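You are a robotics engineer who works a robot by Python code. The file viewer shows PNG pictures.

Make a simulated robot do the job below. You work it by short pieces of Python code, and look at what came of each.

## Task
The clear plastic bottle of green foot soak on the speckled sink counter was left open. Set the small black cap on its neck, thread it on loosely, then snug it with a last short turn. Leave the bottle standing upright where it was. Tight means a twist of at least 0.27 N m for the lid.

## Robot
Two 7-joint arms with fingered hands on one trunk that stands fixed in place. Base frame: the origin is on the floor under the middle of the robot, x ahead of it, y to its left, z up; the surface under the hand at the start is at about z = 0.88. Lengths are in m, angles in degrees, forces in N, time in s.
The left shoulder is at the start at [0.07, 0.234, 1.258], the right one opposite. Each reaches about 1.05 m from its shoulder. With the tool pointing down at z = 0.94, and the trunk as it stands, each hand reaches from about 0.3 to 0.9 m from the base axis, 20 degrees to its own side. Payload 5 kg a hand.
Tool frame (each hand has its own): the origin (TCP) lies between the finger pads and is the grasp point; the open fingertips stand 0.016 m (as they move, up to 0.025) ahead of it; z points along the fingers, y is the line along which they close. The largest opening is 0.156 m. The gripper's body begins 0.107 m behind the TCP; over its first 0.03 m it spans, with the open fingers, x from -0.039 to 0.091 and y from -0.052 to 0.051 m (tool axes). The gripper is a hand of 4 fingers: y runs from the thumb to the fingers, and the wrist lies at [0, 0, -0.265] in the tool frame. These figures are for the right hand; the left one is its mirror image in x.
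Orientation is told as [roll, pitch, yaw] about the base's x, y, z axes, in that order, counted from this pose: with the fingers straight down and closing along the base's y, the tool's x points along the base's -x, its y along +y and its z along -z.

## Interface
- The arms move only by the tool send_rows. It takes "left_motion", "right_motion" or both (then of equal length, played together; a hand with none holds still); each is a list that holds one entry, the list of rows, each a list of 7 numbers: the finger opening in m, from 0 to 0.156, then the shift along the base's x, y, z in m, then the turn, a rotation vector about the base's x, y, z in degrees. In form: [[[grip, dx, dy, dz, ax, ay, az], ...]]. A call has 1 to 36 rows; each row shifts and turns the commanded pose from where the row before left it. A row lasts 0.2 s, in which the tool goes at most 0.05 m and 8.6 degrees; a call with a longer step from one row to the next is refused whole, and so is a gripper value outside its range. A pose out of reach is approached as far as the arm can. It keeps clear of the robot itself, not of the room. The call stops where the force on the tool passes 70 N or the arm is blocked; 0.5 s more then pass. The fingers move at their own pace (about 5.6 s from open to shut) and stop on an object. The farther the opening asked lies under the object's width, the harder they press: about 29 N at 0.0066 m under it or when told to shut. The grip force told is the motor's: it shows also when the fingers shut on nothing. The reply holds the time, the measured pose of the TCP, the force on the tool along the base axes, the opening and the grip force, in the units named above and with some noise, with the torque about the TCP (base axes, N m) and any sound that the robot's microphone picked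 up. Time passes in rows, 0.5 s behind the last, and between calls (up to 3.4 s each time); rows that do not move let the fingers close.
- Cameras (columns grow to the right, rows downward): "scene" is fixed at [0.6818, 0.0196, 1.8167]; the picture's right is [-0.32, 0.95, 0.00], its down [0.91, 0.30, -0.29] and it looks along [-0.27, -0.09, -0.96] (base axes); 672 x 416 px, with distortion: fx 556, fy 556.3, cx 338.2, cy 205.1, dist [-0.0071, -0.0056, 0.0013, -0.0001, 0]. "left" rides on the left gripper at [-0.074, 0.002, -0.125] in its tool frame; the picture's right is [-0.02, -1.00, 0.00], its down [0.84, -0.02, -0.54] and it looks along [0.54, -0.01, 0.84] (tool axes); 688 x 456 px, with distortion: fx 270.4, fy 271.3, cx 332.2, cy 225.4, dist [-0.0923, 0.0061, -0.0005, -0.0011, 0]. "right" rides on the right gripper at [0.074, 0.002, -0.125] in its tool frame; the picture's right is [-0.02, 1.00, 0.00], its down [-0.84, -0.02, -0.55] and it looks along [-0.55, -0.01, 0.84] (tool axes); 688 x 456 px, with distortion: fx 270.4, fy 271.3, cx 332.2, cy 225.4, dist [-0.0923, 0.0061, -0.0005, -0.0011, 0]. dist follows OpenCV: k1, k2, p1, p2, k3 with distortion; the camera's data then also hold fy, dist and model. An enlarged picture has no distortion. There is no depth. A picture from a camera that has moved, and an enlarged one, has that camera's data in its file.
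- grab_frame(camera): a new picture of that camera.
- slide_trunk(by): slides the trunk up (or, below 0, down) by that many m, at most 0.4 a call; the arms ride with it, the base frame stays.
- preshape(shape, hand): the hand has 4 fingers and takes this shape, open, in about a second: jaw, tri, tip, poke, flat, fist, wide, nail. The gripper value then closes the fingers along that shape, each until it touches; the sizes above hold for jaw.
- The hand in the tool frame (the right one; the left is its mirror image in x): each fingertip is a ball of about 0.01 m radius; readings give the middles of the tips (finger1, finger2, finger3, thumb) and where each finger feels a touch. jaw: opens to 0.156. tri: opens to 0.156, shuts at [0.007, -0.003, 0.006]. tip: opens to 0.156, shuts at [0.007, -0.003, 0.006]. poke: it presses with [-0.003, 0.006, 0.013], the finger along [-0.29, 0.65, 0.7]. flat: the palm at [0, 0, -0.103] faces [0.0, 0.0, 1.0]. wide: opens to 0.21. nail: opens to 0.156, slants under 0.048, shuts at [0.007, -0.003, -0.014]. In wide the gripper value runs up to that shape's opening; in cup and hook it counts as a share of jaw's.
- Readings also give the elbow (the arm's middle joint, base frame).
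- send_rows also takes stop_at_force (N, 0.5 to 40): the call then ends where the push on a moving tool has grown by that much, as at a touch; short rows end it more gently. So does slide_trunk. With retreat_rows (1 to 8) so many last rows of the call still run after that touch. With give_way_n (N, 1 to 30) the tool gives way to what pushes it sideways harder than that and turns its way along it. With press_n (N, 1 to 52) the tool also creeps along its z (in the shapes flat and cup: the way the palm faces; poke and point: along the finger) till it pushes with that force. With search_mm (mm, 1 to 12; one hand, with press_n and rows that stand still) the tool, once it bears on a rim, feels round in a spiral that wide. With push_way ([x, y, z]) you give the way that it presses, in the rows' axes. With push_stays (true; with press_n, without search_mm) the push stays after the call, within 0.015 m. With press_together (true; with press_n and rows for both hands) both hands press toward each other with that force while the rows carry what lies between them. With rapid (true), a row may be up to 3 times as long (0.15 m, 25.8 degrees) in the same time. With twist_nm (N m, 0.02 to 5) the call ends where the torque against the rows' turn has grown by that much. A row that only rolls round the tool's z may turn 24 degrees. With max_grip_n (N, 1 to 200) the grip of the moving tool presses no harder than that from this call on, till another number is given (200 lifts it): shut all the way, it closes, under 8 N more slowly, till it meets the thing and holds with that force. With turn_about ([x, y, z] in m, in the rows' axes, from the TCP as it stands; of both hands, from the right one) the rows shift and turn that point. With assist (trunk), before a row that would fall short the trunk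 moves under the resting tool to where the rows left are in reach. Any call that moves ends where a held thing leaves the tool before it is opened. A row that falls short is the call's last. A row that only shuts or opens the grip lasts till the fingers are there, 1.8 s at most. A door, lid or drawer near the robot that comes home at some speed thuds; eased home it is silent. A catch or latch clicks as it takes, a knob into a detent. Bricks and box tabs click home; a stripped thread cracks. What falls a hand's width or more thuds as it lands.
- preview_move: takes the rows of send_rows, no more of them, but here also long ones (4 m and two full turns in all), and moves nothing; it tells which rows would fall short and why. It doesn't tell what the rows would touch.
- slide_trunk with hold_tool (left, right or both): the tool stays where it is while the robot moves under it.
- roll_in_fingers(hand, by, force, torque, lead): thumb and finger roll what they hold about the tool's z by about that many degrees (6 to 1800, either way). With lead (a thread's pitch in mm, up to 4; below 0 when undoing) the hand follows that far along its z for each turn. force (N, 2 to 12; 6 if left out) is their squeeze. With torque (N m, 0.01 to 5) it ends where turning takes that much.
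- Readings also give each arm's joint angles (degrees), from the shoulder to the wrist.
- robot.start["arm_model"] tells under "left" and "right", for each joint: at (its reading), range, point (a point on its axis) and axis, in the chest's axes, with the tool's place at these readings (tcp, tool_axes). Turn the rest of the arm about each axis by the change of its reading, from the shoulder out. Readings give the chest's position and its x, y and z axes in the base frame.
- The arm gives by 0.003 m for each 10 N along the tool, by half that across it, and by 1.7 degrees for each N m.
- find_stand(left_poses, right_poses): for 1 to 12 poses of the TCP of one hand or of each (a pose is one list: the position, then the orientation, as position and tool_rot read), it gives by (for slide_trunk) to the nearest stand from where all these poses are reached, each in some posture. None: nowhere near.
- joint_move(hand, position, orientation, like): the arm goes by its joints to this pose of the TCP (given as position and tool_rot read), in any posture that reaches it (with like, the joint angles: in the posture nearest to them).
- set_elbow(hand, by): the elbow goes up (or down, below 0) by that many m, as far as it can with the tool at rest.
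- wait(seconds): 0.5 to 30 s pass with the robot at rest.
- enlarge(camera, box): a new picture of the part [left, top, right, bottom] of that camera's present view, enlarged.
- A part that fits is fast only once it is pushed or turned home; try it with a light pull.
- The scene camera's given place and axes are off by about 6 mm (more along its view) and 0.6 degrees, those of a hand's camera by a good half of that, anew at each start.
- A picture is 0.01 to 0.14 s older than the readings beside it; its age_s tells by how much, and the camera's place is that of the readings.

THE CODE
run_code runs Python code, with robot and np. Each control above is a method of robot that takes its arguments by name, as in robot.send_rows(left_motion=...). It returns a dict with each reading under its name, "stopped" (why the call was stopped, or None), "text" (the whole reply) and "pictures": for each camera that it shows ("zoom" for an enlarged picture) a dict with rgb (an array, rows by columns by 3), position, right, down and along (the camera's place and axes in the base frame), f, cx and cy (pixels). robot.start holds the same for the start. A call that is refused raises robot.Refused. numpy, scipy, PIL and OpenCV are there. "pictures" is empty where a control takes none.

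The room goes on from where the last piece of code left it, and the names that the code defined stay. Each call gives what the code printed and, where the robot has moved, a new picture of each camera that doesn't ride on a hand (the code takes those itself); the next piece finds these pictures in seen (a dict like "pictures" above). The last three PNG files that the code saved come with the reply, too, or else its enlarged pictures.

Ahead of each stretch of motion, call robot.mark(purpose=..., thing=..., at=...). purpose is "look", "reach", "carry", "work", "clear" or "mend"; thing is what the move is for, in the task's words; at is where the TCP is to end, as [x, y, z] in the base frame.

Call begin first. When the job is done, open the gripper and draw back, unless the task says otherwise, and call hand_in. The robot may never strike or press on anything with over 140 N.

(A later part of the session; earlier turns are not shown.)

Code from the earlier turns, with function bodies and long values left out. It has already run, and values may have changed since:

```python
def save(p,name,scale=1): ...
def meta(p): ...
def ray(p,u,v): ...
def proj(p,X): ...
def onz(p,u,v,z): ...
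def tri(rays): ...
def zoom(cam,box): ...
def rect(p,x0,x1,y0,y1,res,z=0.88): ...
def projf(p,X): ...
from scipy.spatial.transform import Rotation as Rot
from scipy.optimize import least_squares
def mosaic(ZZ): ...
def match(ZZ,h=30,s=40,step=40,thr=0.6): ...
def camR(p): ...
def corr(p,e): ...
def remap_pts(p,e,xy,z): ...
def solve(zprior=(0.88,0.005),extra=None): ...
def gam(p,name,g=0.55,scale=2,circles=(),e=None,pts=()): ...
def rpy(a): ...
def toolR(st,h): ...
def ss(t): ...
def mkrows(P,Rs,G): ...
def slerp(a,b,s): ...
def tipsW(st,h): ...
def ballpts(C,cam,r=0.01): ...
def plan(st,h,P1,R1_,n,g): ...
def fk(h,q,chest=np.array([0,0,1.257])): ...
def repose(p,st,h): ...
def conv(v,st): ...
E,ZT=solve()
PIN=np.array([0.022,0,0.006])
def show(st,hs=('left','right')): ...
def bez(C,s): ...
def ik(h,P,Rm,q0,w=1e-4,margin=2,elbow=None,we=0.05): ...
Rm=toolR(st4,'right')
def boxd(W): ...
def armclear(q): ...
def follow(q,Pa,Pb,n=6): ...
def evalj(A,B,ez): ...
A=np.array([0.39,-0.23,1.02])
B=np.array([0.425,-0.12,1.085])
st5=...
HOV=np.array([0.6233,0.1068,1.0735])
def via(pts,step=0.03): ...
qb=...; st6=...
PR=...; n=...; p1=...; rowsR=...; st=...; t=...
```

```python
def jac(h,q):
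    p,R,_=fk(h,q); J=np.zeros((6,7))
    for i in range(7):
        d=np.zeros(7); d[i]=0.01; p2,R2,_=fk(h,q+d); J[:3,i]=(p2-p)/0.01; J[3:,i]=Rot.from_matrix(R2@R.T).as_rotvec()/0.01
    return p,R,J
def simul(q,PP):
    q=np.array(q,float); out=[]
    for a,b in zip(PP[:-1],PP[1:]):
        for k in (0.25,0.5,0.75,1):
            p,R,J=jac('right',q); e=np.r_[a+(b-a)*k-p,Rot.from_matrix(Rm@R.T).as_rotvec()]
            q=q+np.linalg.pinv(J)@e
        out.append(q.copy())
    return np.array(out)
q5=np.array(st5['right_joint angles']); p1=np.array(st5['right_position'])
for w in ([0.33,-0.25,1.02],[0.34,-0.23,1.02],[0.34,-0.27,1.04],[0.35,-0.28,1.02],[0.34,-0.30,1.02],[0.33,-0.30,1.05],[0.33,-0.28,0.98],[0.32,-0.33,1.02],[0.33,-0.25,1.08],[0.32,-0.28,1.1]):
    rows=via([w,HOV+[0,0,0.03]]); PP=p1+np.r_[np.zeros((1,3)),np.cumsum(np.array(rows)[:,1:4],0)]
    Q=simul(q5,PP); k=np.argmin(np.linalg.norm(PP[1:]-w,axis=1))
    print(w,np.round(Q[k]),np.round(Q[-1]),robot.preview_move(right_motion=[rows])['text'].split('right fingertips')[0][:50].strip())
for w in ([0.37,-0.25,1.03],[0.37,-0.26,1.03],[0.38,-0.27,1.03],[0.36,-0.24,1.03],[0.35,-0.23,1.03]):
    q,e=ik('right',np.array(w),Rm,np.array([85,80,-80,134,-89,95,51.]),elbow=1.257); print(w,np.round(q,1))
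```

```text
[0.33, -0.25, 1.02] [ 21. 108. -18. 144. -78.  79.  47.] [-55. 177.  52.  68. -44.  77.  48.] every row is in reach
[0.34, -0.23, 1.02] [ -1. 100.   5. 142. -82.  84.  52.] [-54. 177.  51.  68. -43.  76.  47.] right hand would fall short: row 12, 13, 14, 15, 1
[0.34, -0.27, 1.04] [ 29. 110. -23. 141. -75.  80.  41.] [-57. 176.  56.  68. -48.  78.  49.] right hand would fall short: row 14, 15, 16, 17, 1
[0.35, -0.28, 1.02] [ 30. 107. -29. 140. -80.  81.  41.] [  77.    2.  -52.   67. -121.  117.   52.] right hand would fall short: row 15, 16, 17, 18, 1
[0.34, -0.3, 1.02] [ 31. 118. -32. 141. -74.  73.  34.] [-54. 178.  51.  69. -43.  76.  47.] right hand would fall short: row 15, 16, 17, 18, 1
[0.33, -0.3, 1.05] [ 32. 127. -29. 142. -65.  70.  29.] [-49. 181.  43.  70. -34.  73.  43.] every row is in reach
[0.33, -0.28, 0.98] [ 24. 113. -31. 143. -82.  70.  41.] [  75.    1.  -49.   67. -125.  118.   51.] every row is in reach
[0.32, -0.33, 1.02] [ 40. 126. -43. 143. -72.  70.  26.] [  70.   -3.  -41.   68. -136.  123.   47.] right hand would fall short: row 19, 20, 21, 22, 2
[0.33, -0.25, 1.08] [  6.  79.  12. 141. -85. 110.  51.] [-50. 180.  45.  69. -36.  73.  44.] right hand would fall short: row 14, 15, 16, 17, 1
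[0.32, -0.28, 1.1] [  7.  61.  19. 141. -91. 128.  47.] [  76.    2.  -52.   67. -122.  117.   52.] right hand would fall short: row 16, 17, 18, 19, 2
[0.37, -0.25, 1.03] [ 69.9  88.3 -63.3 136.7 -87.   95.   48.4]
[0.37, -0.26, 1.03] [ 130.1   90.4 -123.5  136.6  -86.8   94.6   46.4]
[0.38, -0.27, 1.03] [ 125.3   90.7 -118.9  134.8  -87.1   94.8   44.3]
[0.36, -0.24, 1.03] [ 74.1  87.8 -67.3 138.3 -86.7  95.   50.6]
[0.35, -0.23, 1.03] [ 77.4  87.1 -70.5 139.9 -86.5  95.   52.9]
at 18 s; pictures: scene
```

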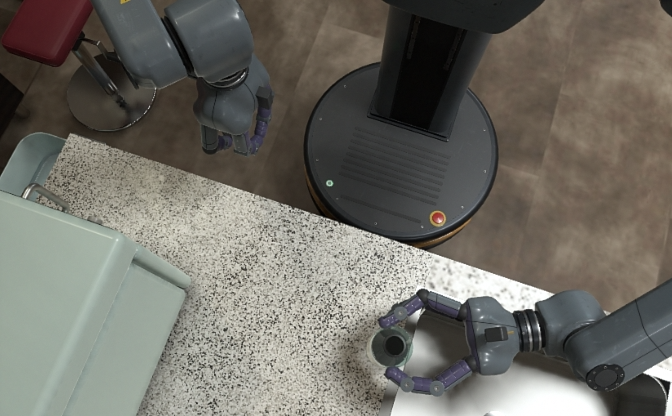

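```python
W=np.array([0.365,-0.27,1.035])
q,_=follow(q5,p1,W); print(np.round(q),fk('right',q)[2][3])
for ez in np.linspace(fk('right',q)[2][3][2],1.262,10)[1:]:
    q,e=ik('right',W,Rm,q,elbow=ez)
print(np.round(q),e)
PP=bez([W,W+(HOV-W)*0.4+[0,0,0.04],HOV+[-0.008,-0.009,0.055],HOV],ss(np.linspace(0,1,19)))
Q=simul(q,PP); print(np.round(Q[::3]),np.round(Q[-1]),min(armclear(x) for x in Q))
if Q[-1][1]<60:
    robot.mark(purpose='carry',thing='small black cap',at=W.tolist())
    t=np.linspace(0,1,4)
    st=robot.send_rows(right_motion=[mkrows(p1+np.outer(ss(t),W-p1),[Rot.identity()]*4,[0.0]*3)]); print(st['right_joint angles'],st['right_elbow'])
    st=robot.set_elbow(hand='right',by=float(1.263-st['right_elbow'][2])); show(st); print(st['right_elbow']); st6=st
    p1=np.array(st['right_position'])
    n=19; t=np.linspace(0,1,n+1)
    PR=bez([p1,p1+(HOV-p1)*0.4+[0,0,0.04],HOV+[-0.008,-0.009,0.055],HOV],ss(t))
    rowsR=mkrows(PR,slerp(rpy(st['right_tool_rot']),rpy([-1.0,0.95,90]),ss(t)),[0.0]*n)
    print(PR,np.linalg.norm(np.diff(PR,axis=0),axis=1).max()); print(robot.preview_move(right_motion=[rowsR])['text'])
    print(np.round(simul(st['right_joint angles'],PR)[::3]))
```

```text
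[ 15. 111. -12. 137. -75.  78.  41.] [ 0.0699 -0.564   1.381 ]
[ 86.  93. -79. 137. -86.  95.  45.] 9.121574262071357e-08
[[ 87.  92. -79. 137. -86.  95.  45.]
 [ 88.  76. -78. 130. -85.  98.  54.]
 [ 91.  51. -79. 114. -86. 101.  63.]
 [ 94.  29. -81.  91. -88. 101.  63.]
 [ 95.  14. -82.  73. -90. 100.  59.]
 [ 94.  10. -83.  67. -91.  98.  57.]] [ 94.  10. -84.  67. -91.  98.  57.] 0.08267651938952082
[19.8, 103.0, -14.8, 137.2, -79.3, 84.8, 43.0] [0.0754, -0.5771, 1.3362]
time: 22.7
left_position: [0.6201, 0.0888, 0.9708]
left_tool_rot: [-1.5, -81.7, -63.3]
left_contact_force: [-0.6, 0.0, 0.2]
left_torque: [-0.01, 0.01, 0.01]
left_opening: 0.0535
left_finger_force: 20.2
left_fingertips: [[-0.022, 0.0359, 0.0061], [0.0226, 0.0354, 0.0059], [0.0225, -0.0356, 0.0066], [-0.022, -0.0347, 0.0059]]
left_touch: [[-0.0223, 0.0299, 0.0055], [0.0212, 0.0292, 0.0071], [0.0227, -0.0286, 0.005], [-0.022, -0.0277, 0.0053]]
left_joint angles: [100.2, 64.5, -128.6, 103.3, -147.5, -32.9, -43.8]
right_position: [0.3661, -0.2721, 1.0355]
right_tool_rot: [-1.0, 1.2, 89.9]
right_contact_force: [-0.1, -0.7, 0.3]
right_torque: [0.01, 0.02, 0.01]
right_opening: 0.0168
right_finger_force: 10.0
right_fingertips: [[0.0222, 0.023, 0.0059], [-0.0224, 0.0106, 0.0069], [-0.0219, -0.0042, 0.0062], [0.0217, -0.022, 0.0059]]
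right_touch: [[0.0222, 0.0157, 0.0056], -, -, [0.0218, -0.0151, 0.0052]]
right_joint angles: [47.1, 94.3, -40.1, 137.0, -84.3, 92.9, 44.2]
stopped None
[0.0807, -0.5865, 1.2768]
[[ 0.3661 -0.2721  1.0355]
 [ 0.3686 -0.2684  1.0368]
 [ 0.3758 -0.2579  1.0406]
 [ 0.3873 -0.2409  1.0463]
 [ 0.4028 -0.2179  1.0536]
 [ 0.4219 -0.1897  1.062 ]
 [ 0.4439 -0.1572  1.0707]
 [ 0.4679 -0.1215  1.0793]
 [ 0.4931 -0.0843  1.087 ]
 [ 0.5181 -0.0472  1.0933]
 [ 0.542  -0.0119  1.0978]
 [ 0.5636  0.02    1.1001]
 [ 0.582   0.0472  1.1001]
 [ 0.5969  0.069   1.0979]
 [ 0.6079  0.0851  1.094 ]
 [ 0.6154  0.0959  1.0888]
 [ 0.6199  0.1023  1.0833]
 [ 0.6222  0.1054  1.0783]
 [ 0.6231  0.1065  1.0748]
 [ 0.6233  0.1068  1.0735]] 0.0455802490557476
every row is in reach
right fingertips at the last pose, as now bent (base frame): [[0.6, 0.085, 1.067], [0.612, 0.129, 1.067], [0.626, 0.129, 1.067], [0.645, 0.085, 1.068]]
[[  47.   93.  -40.  137.  -85.   93.   45.]
 [  52.   72.  -41.  131.  -92.  107.   53.]
 [  64.   46.  -49.  116.  -99.  117.   61.]
 [  73.   25.  -56.   96. -106.  118.   61.]
 [  78.   12.  -59.   77. -111.  114.   57.]
 [  79.    6.  -61.   68. -113.  111.   55.]
 [  79.    6.  -61.   67. -113.  110.   55.]]
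at 23 s; pictures: scene
```

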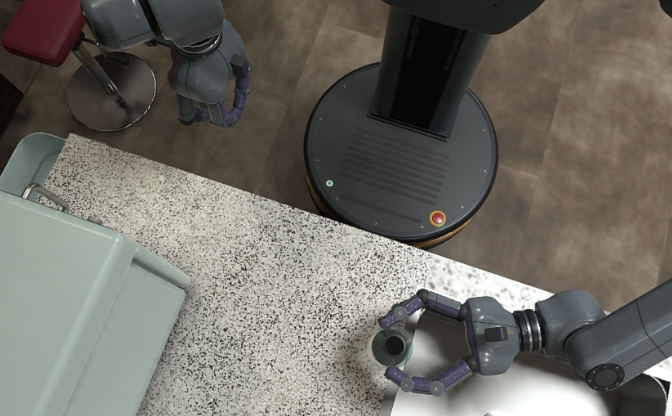

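```python
robot.mark(purpose='carry',thing='small black cap',at=HOV.tolist())
st=robot.send_rows(right_motion=[rowsR]); show(st); st7=st; print(st['right_elbow'])
Zr7=zoom('right',[220,95,440,255]); Zn7=zoom('left',[275,0,390,110]); L7=robot.grab_frame(camera='left')['pictures']['left']
gam(Zr7,'a.png',0.7,2); gam(Zn7,'b.png',0.8,2); gam(L7,'c.png',0.8,1)
```

```text
time: 26.9
left_position: [0.6204, 0.089, 0.9708]
left_tool_rot: [-0.9, -81.8, -63.8]
left_contact_force: [0.1, 0.0, 0.7]
left_torque: [0.04, -0.02, 0.02]
left_opening: 0.0535
left_finger_force: 19.9
left_fingertips: [[-0.022, 0.0359, 0.0061], [0.0226, 0.0354, 0.0059], [0.0225, -0.0356, 0.0066], [-0.022, -0.0347, 0.0059]]
left_touch: [[-0.0219, 0.0295, 0.0047], [0.0221, 0.029, 0.0079], [0.0217, -0.029, 0.0054], [-0.0223, -0.0288, 0.0045]]
left_joint angles: [100.0, 64.4, -128.5, 103.2, -147.5, -32.9, -43.9]
right_position: [0.6228, 0.1074, 1.0719]
right_tool_rot: [-1.0, 1.1, 90.3]
right_contact_force: [-0.3, 0.0, 0.6]
right_torque: [-0.03, 0.02, 0.01]
right_opening: 0.0168
right_finger_force: 9.9
right_fingertips: [[0.0222, 0.023, 0.0059], [-0.0224, 0.0106, 0.0069], [-0.0219, -0.0042, 0.0062], [0.0217, -0.022, 0.0059]]
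right_touch: [[0.0226, 0.0164, 0.0049], -, -, [0.0215, -0.0152, 0.0049]]
right_joint angles: [92.3, 9.5, -81.7, 66.8, -92.9, 99.2, 56.9]
right joints allow a turn about the tool's z of: [110.0, -220.0]
stopped None
[0.4212, -0.26, 1.2768]
at 27 s; pictures: scene, a.png, b.png, c.png
```

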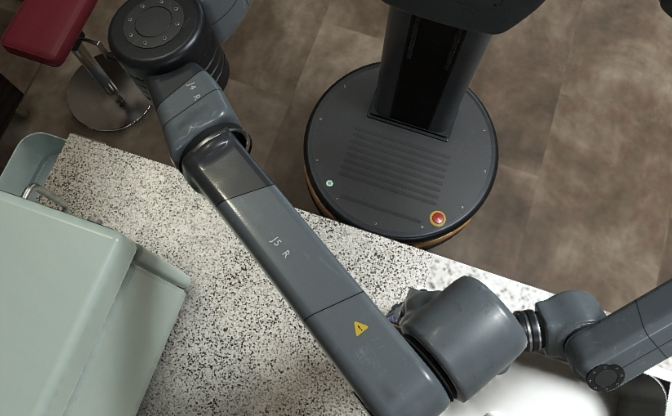

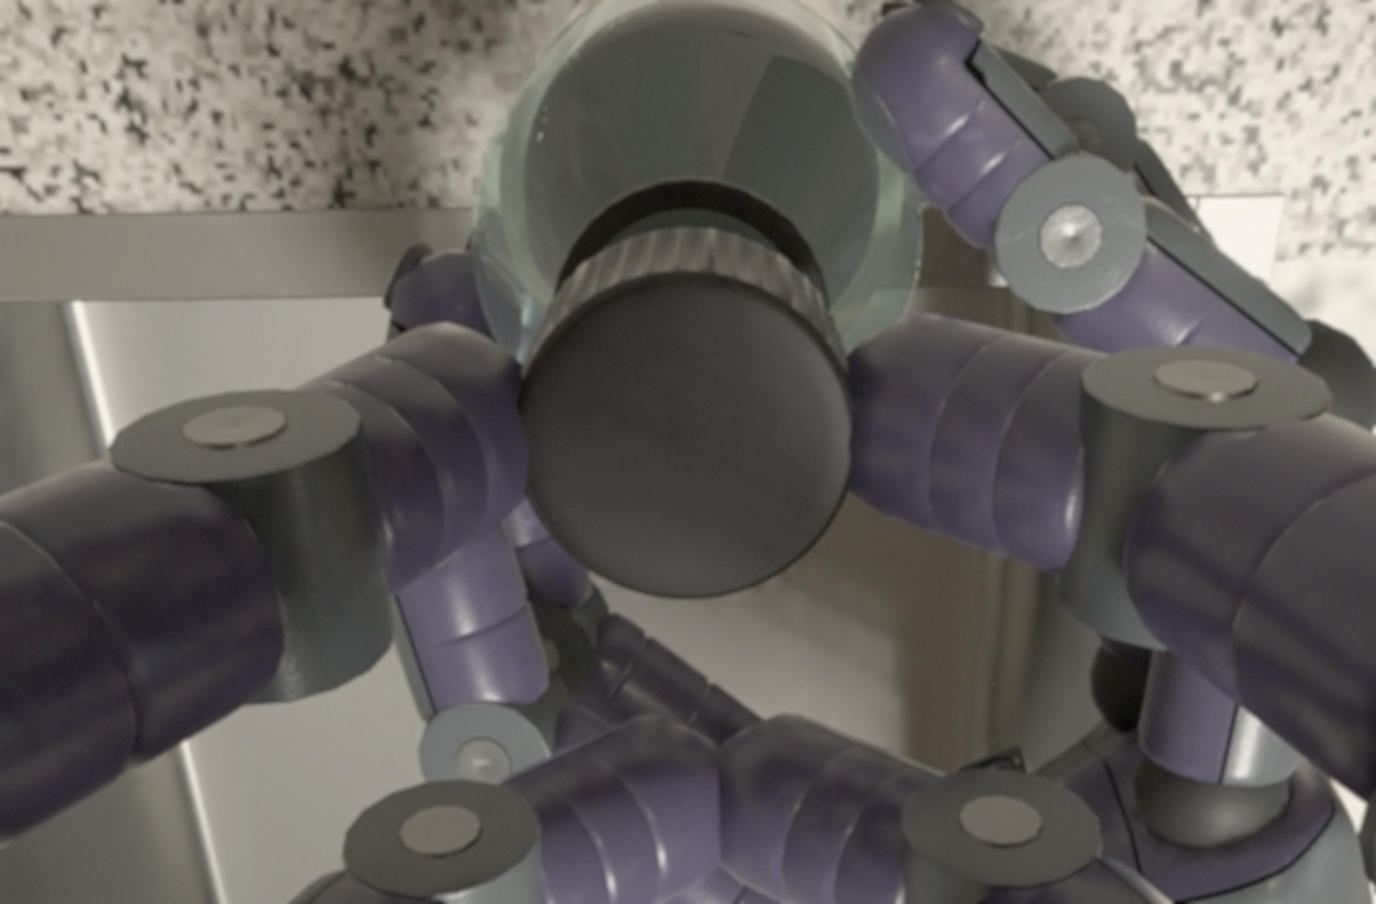

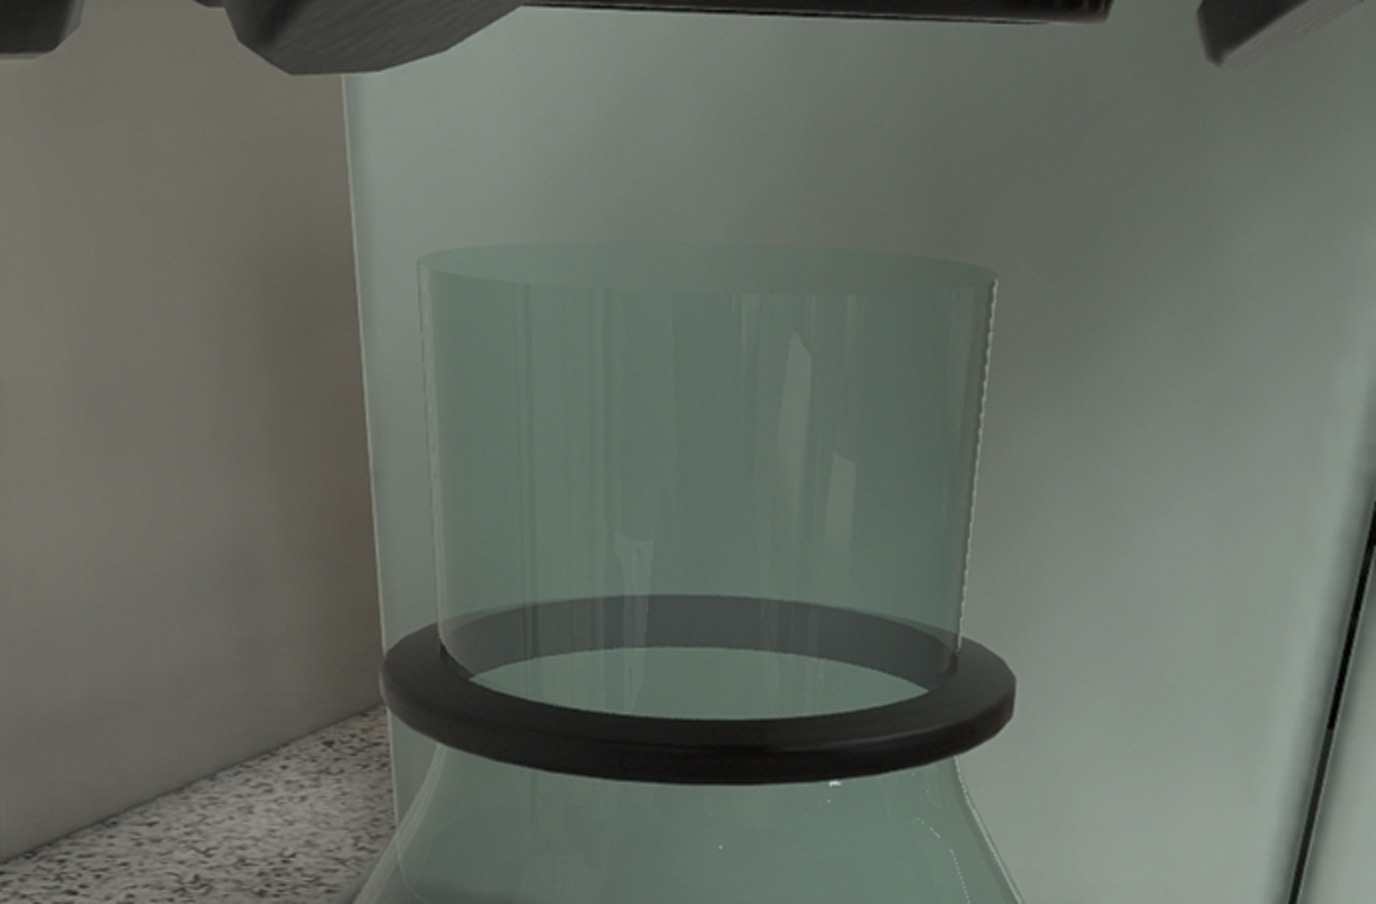

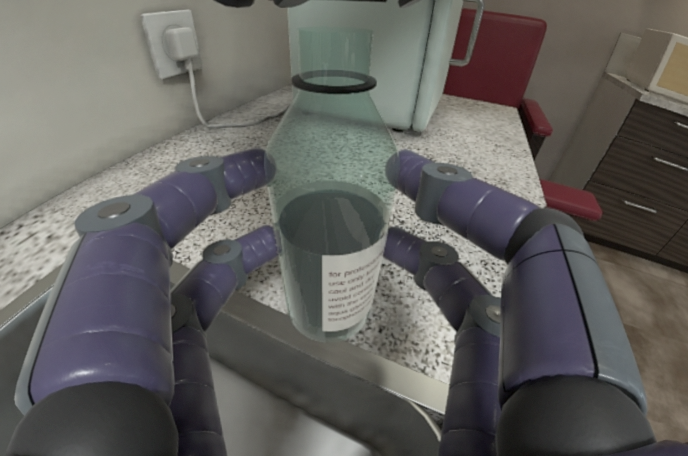

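```python
ql=corr(repose(Zn7,st7,'left'),E['left']); qr=corr(repose(Zr7,st7,'right'),E['right'])
NK=np.array([0.6231,0.0857])
hd=np.array([np.cos(np.radians(-65)),np.sin(np.radians(-65)),0]); lat=np.array([-hd[1],hd[0],0])
def onv(q,u,v):
    o,d=ray(q,(u-0.5)/2,(v-0.5)/2); X=o+d*((np.r_[NK,0]-o)@hd)/(d@hd); return np.array([(X-np.r_[NK,0])@lat,X[2]])
print('neck',onv(ql,417,261),onv(ql,999,275),'ring',onv(ql,381,668),onv(ql,1016,685),'cap right',onv(ql,1110,22))
def circ(q,pts,z,r=None):
    P=np.array([onz(q,(u-0.5)/2,(v-0.5)/2,z)[:2] for u,v in pts])
    s=least_squares(lambda x:np.linalg.norm(P-x[:2],axis=1)-(r or x[2]),np.r_[NK,0.015][:2 if r else 3],x_scale=1e-3); return s.x,np.abs(s.fun).max()
zc=onv(ql,1110,22)[1]; zr=onv(ql,1016,685)[1]
print('cap top',circ(qr,[(522,430),(851,430),(688,272),(688,597)],zc+0.015))
print('cap bottom',circ(qr,[(690,228),(572,283),(810,283)],zc,0.0158))
print('ring',circ(qr,[(693,179),(570,252),(818,262)],zr-0.0015,0.0160))
Zr7b=zoom('right',[290,115,375,185])
gam(repose(Zr7b,st7,'right'),'a.png',0.7,2,[(*NK,zr-0.0015,0.016),(*NK,zc,0.0158),(*NK,zc+0.015,0.0158)],E['right'])
gam(repose(Zn7,st7,'left'),'b.png',0.8,2,[(*NK,zr,0.016),(*NK,zc,0.0158),(*NK,1.0482,0.0133)],E['left'])
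```

```text
neck [0.0127 1.0482] [-0.0138  1.0483] ring [0.0156 1.0317] [-0.0168  1.0315] cap right [-0.0174  1.0569]
cap top (array([0.6219, 0.0846, 0.0152]), np.float64(0.00028124536912882067))
cap bottom (array([0.6218, 0.085 ]), np.float64(0.00013397475408699622))
ring (array([0.6224, 0.0862]), np.float64(6.707174111966752e-05))
at 27 s; pictures: a.png, b.png
```

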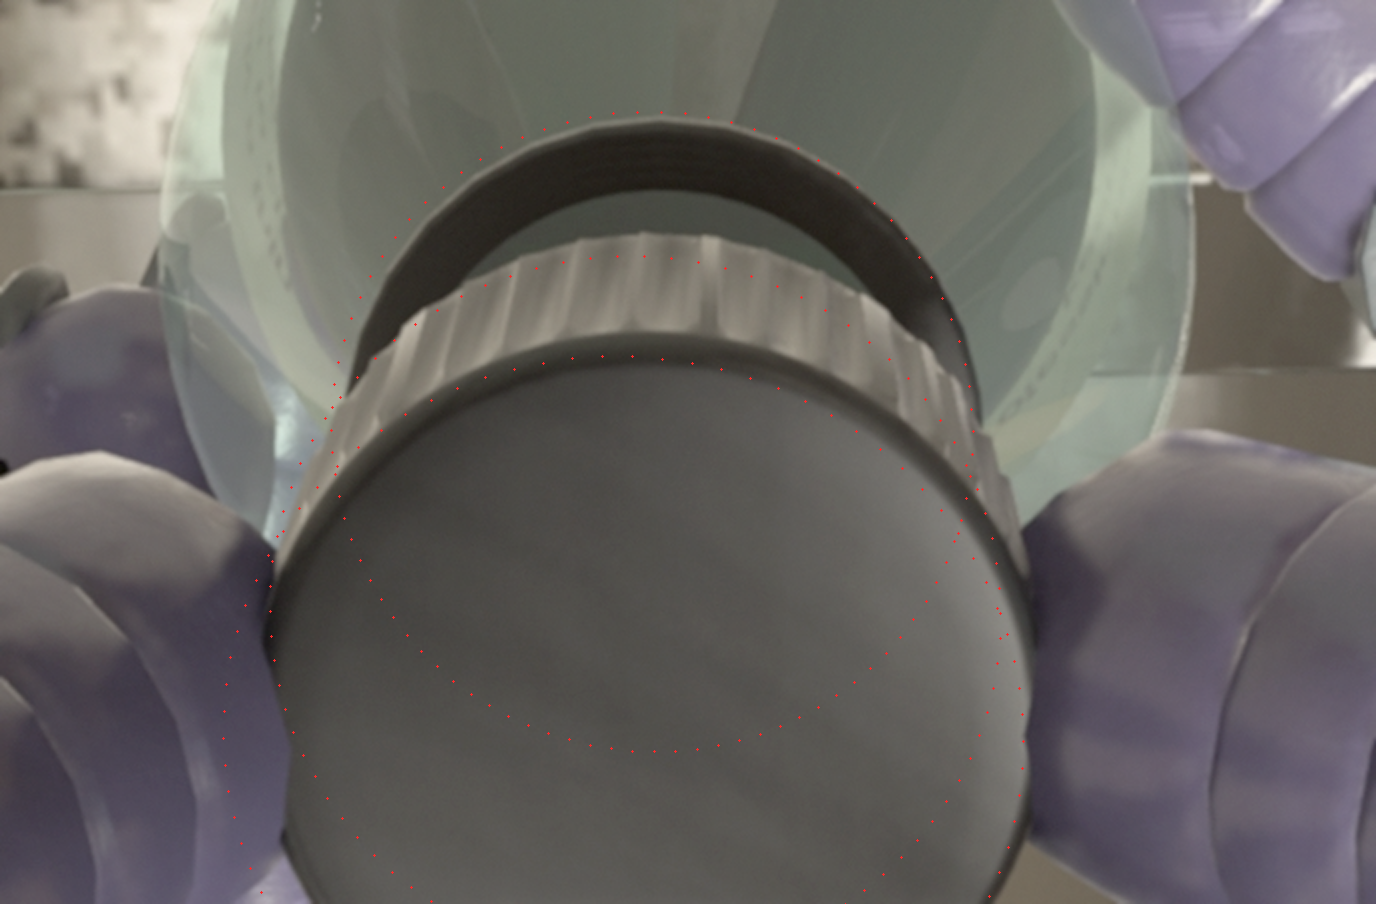

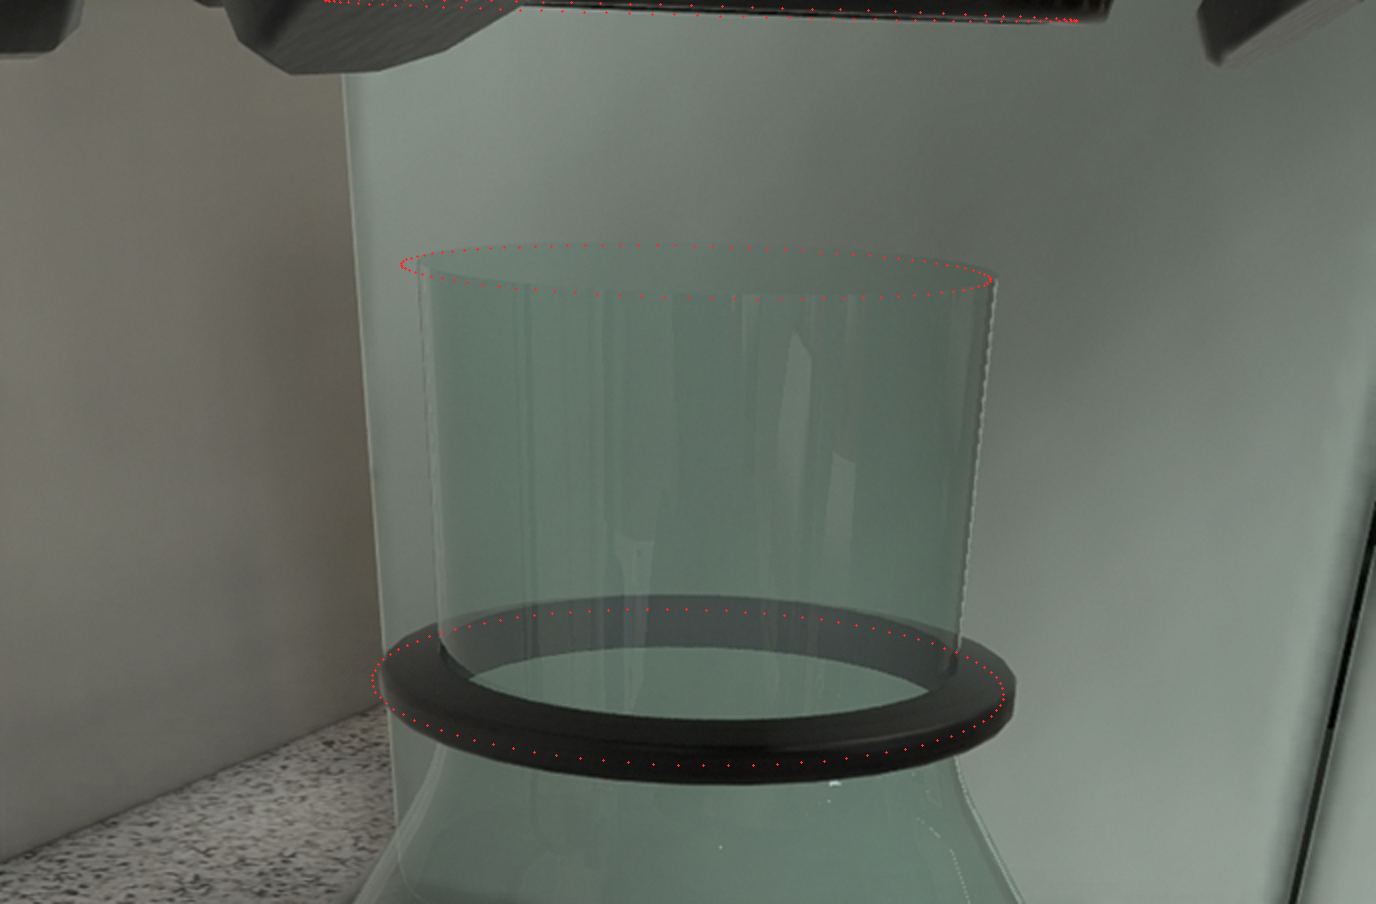

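```python
rows=[[0.0,0.0004,0.0007,-0.003,0,0,0],[0.0,0.0002,0.0004,-0.003,0,0,0]]+[[0.0,0,0,-0.002,0,0,0]]*2+[[0.0,0,0,-0.0013,0,0,0]]*11
robot.mark(purpose='carry',thing='small black cap: set it on the neck',at=[0.6234,0.1085,1.052])
st=robot.send_rows(right_motion=[rows],stop_at_force=3); show(st); st8=st
def look():
    a=zoom('right',[250,105,415,225]); b=zoom('left',[265,0,400,110]); gam(a,'a.png',0.7,2); gam(b,'b.png',0.7,2); return a,b
Zr8,Zn8=look()
```

```text
time: 30.2
left_position: [0.6202, 0.0891, 0.9708]
left_tool_rot: [-1.1, -81.8, -63.6]
left_contact_force: [0.6, 0.1, 0.7]
left_torque: [-0.01, -0.03, 0.05]
left_opening: 0.0535
left_finger_force: 20.1
left_fingertips: [[-0.022, 0.0359, 0.0061], [0.0226, 0.0354, 0.0059], [0.0225, -0.0356, 0.0066], [-0.022, -0.0347, 0.0059]]
left_touch: [[-0.0227, 0.0304, 0.0054], [0.0214, 0.0294, 0.0068], [0.0221, -0.0293, 0.0046], [-0.0227, -0.0282, 0.0054]]
left_joint angles: [100.0, 64.5, -128.5, 103.2, -147.5, -33.0, -43.9]
right_position: [0.6225, 0.108, 1.0546]
right_tool_rot: [-1.0, 1.1, 90.3]
right_contact_force: [-0.6, -0.3, 1.0]
right_torque: [-0.04, 0.02, 0.0]
right_opening: 0.0169
right_finger_force: 9.7
right_fingertips: [[0.0222, 0.023, 0.0059], [-0.0224, 0.0106, 0.0069], [-0.0219, -0.0042, 0.0062], [0.0217, -0.022, 0.0059]]
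right_touch: [[0.0219, 0.016, 0.0045], -, -, [0.0223, -0.015, 0.0048]]
right_joint angles: [91.0, 9.4, -82.5, 66.9, -93.6, 97.8, 57.0]
right joints allow a turn about the tool's z of: [110.0, -220.0]
stopped in row 14 (right hand): the force on the tool changed by as much as was asked; the commanded pose now lies on the row's line, as far along as the tool got
stopped stopped in row 14 (right hand): the force on the tool changed by as much as was asked; the commanded pose now lies on the row's line, as far along as the tool got
at 30 s; pictures: scene, a.png, b.png
```

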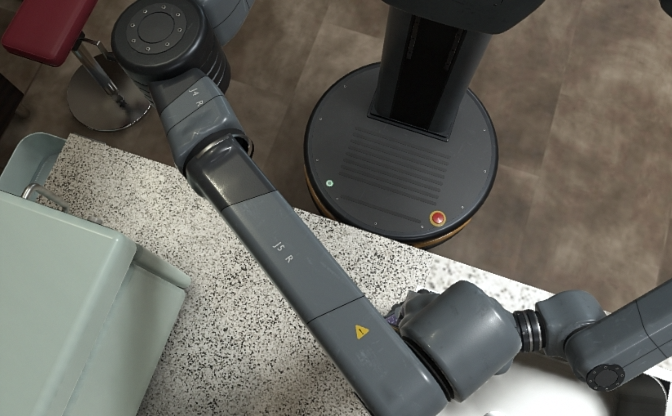

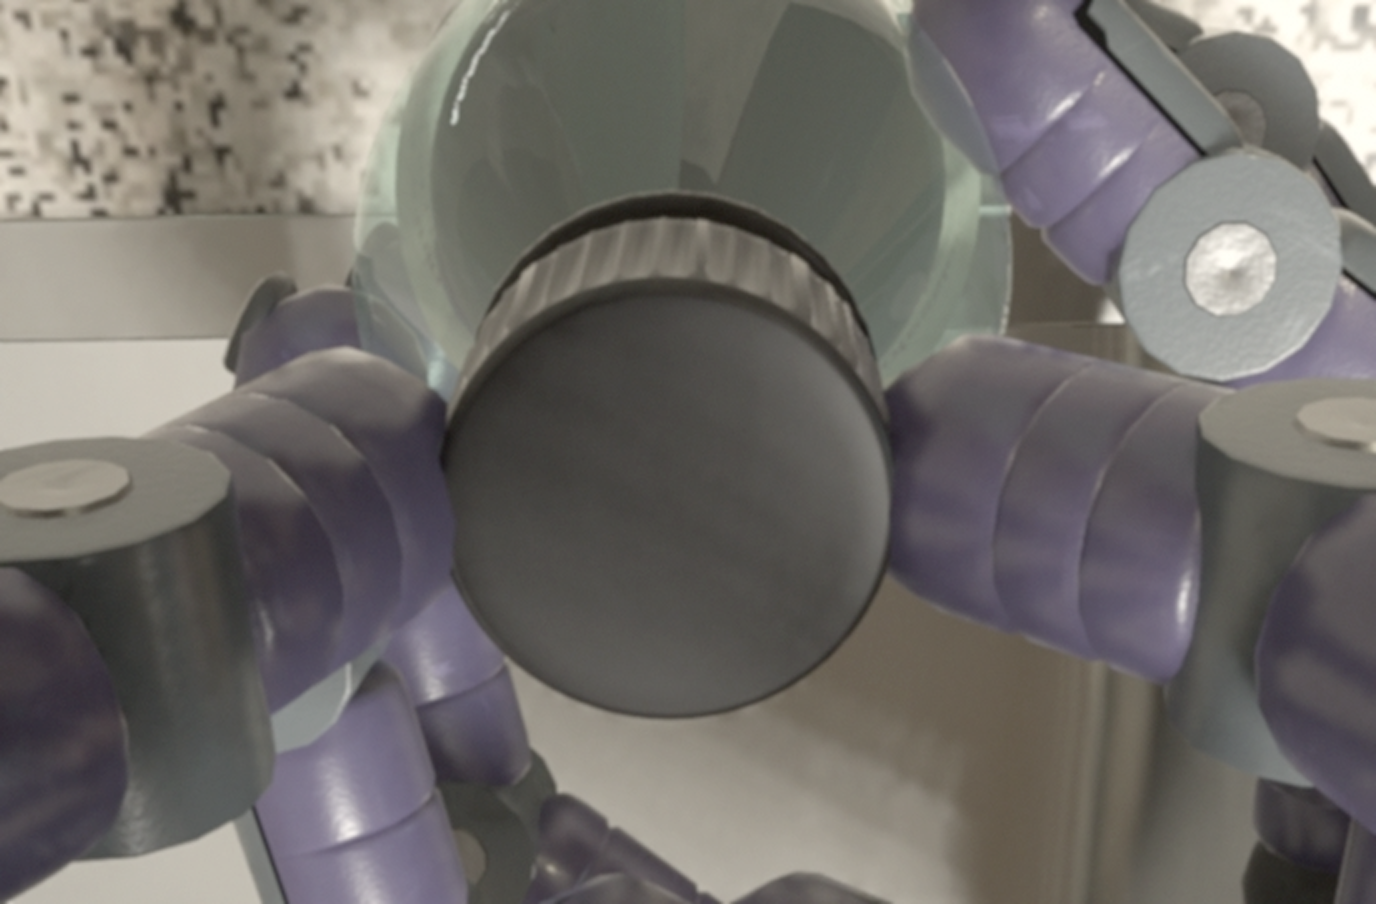

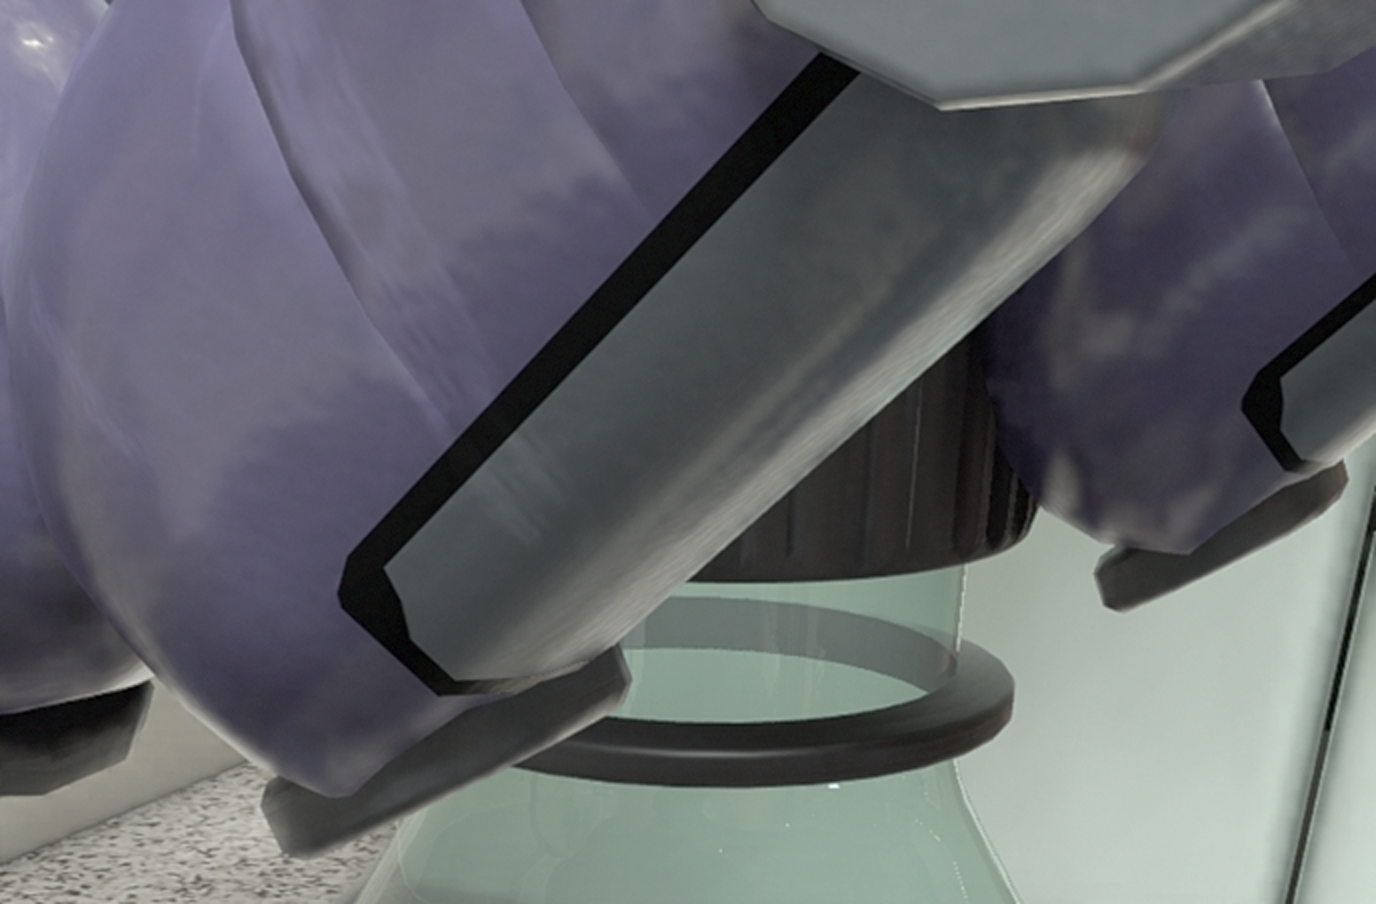

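```python
q8=corr(repose(Zn8,st8,'left'),E['left'])
def near_z(q,u,v,r=0.0158):
    o,d=ray(q,(u-0.5)/2,(v-0.5)/2); a=d[:2]@d[:2]; b=(o[:2]-NK)@d[:2]; c=(o[:2]-NK)@(o[:2]-NK)-r*r
    return (o+d*(-b-np.sqrt(b*b-a*c))/a)[2]
print('cap bottom',near_z(q8,740,583),'ring top',near_z(q8,740,753),'ring bottom',near_z(q8,740,787))
robot.mark(purpose='work',thing='small black cap: thread it on loosely',at=[0.6225,0.108,1.05])
st=robot.roll_in_fingers(hand='right',by=20,force=6,lead=3); show(st); st9=st
Zr9,Zn9=look()
```

```text
cap bottom 1.038664347111521 ring top 1.031971273105299 ring bottom 1.0305457287758293
time: 37.4
left_position: [0.6203, 0.089, 0.9708]
left_tool_rot: [-1.3, -81.8, -63.4]
left_contact_force: [0.0, 0.3, 0.6]
left_mean force: [-1.08, 0.32, 0.94]
left_torque: [0.0, 0.03, -0.01]
left_opening: 0.0532
left_finger_force: 19.9
left_fingertips: [[-0.022, 0.0359, 0.0061], [0.0226, 0.0354, 0.0059], [0.022, -0.0358, 0.0064], [-0.022, -0.0347, 0.0059]]
left_touch: [[-0.0223, 0.0299, 0.0047], [0.0215, 0.0293, 0.0061], [0.0215, -0.0287, 0.0049], [-0.0229, -0.028, 0.0043]]
left_joint angles: [100.0, 64.5, -128.5, 103.3, -147.5, -32.9, -43.9]
right_position: [0.6227, 0.1078, 1.0545]
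right_tool_rot: [-1.6, 0.3, 71.3]
right_contact_force: [0.4, -0.9, 0.0]
right_mean force: [0.79, -0.23, 0.57]
right_torque: [0.02, 0.03, 0.03]
right_opening: 0.0239
right_finger_force: 0.0
right_fingertips: [[0.0214, 0.0183, 0.006], [-0.022, 0.0108, 0.0061], [-0.0227, -0.0079, 0.0056], [0.0217, -0.0308, 0.0071]]
right_touch: [-, -, -, [0.0222, -0.0224, 0.0055]]
right_joint angles: [90.8, 9.8, -82.2, 67.6, -93.9, 97.5, 76.2]
fingers rolled: 20.0
strokes: 1
stopped None
at 37 s; pictures: scene, a.png, b.png
```

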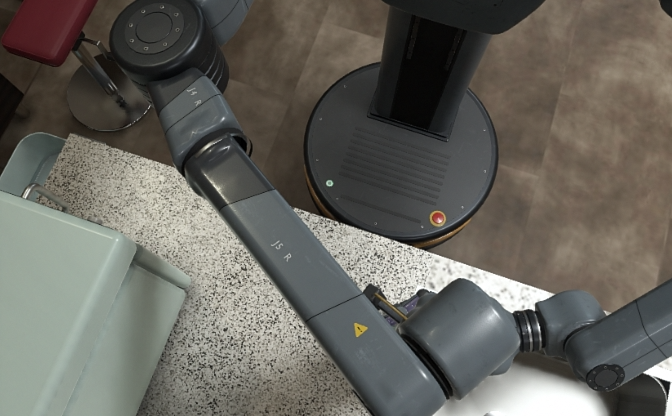

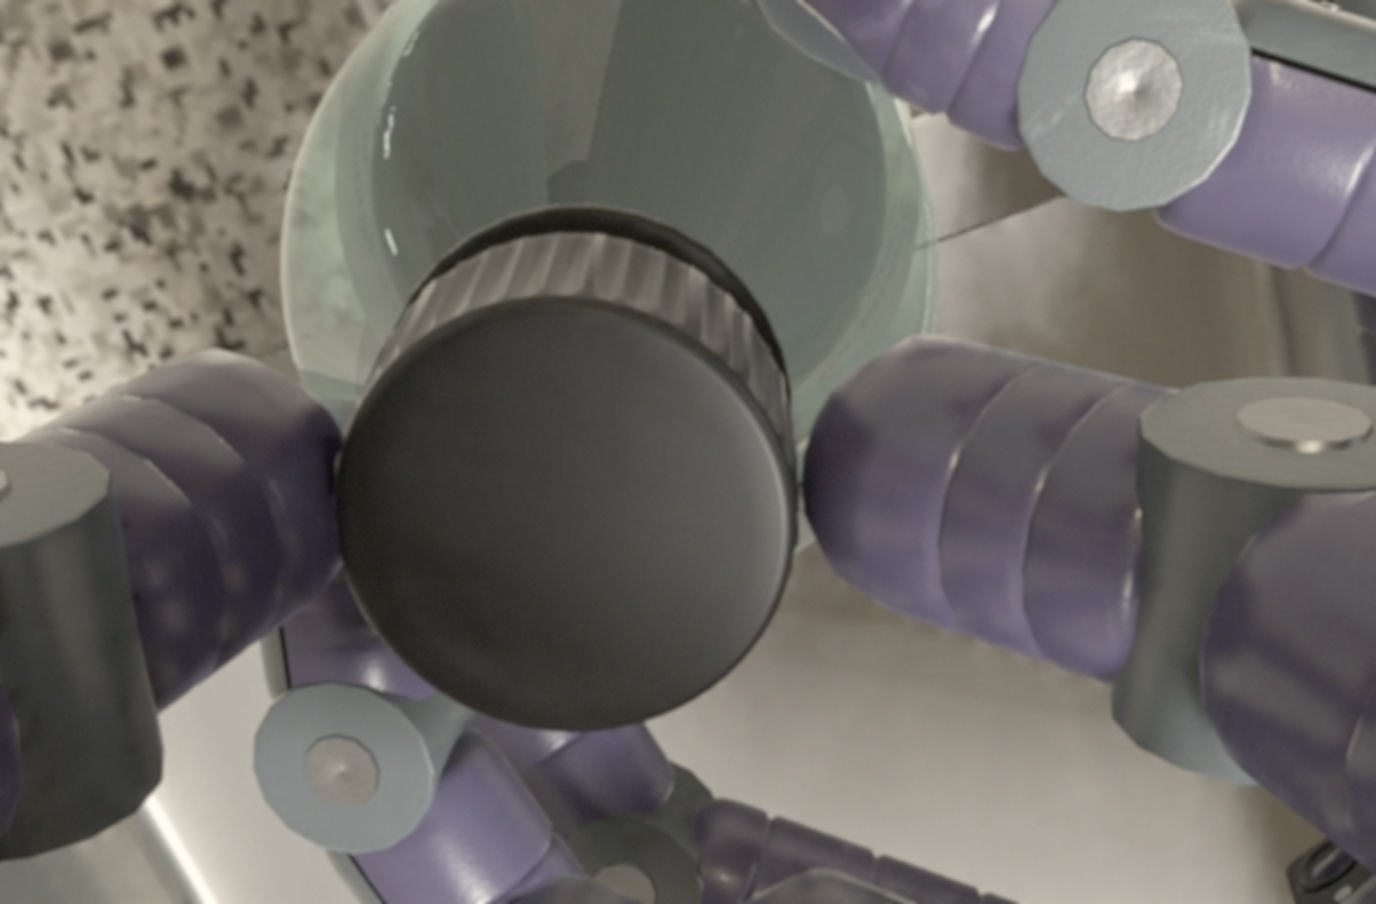

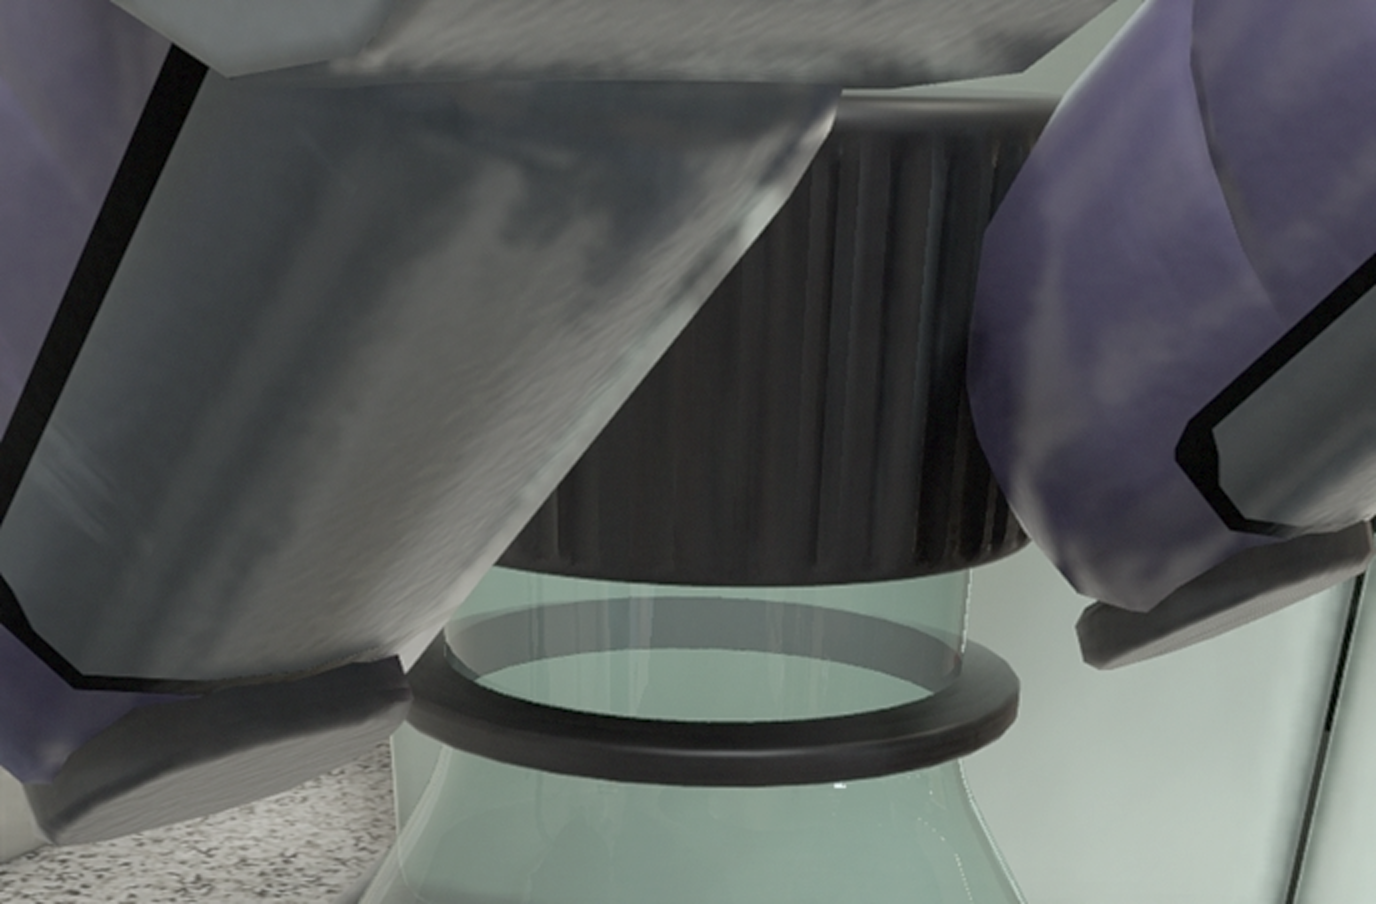

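```python
def captool(Z,st,u,v,zt):
    q=corr(repose(Z,st,'right'),E['right']); o,d=ray(q,(u-0.5)/2,(v-0.5)/2); R=toolR(st,'right')
    o=(o-st['right_position'])@R; d=d@R; return o+d*(zt-o[2])/d[2]
c8=captool(Zr8,st8,667,497,0.003); c9=captool(Zr9,st9,565,513,0.003); print(c8,c9)
R=toolR(st9,'right'); pin=R@PIN
d=R@(c9-c8+[0,0.0003,0]); d[2]=-0.0022; print(d,'axis',np.array(st9['right_position'])+pin+d)
zt=R[:,2]; lev=np.degrees(np.cross(zt,[0,0,-1.])); print(lev)
G=0.042
rows=[[G,0,0,0,0,0,0],[G]+(d*0.4).tolist()+[lev[0]*.6,lev[1]*.6,2],[G]+(d*0.4).tolist()+[lev[0]*.4,lev[1]*.4,5],[G]+(d*0.2).tolist()+[0,0,8]]
fast=rows+[[G,0,0,0,0,0,a] for a in [12]+[15]*12+[13,9,5]]
slow=rows+[[G,0,0,0,0,0,a] for a in [8.5]*25+[6.5]]
endp=np.array(st9['right_position'])+pin+d-Rot.from_rotvec([0,0,234],degrees=True).apply(pin)
robot.mark(purpose='work',thing='small black cap: wind the wrist back for the next threading stroke',at=endp.tolist())
try: st=robot.send_rows(right_motion=[fast],turn_about=pin.tolist()); FAST=True
except robot.Refused as e:
    print(e); FAST=False; st=robot.send_rows(right_motion=[slow],turn_about=pin.tolist())
show(st); st10=st; print(np.array(st['right_position'])+toolR(st,'right')@PIN)
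Zr10,Zn10=look()
```

```text
[0.0227 0.001  0.003 ] [ 0.0217 -0.0061  0.003 ]
[ 0.0067 -0.0012 -0.0022] axis [0.6225 0.0856 1.0464]
[0.797  1.4192 0.    ]
row 5 steps farther than a row can; nothing moved
time: 44.1
left_position: [0.6203, 0.089, 0.9708]
left_tool_rot: [-1.4, -81.8, -63.3]
left_contact_force: [0.8, 0.4, 1.3]
left_torque: [0.02, 0.04, -0.03]
left_opening: 0.0532
left_finger_force: 19.9
left_fingertips: [[-0.022, 0.0359, 0.0061], [0.0226, 0.0354, 0.0059], [0.022, -0.0358, 0.0064], [-0.022, -0.0347, 0.0059]]
left_touch: [[-0.0215, 0.0291, 0.0049], [0.0222, 0.0288, 0.0074], [0.0227, -0.029, 0.0049], [-0.0218, -0.0286, 0.005]]
left_joint angles: [100.1, 64.4, -128.6, 103.3, -147.5, -32.9, -43.9]
right_position: [0.6358, 0.067, 1.0526]
right_tool_rot: [0.1, 0.1, -54.4]
right_contact_force: [-0.8, 0.1, 0.1]
right_torque: [-0.03, 0.03, -0.02]
right_opening: 0.0433
right_finger_force: 0.1
right_fingertips: [[0.0211, 0.0297, 0.0058], [-0.0219, 0.0305, 0.0061], [-0.0224, -0.0314, 0.0054], [0.0211, -0.0305, 0.0057]]
right_joint angles: [91.1, 15.0, -83.3, 69.1, -91.4, 96.8, -161.5]
right joints allow a turn about the tool's z of: [330.0, -10.0]
stopped None
[0.623  0.0849 1.0466]
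at 44 s; pictures: scene, a.png, b.png
```

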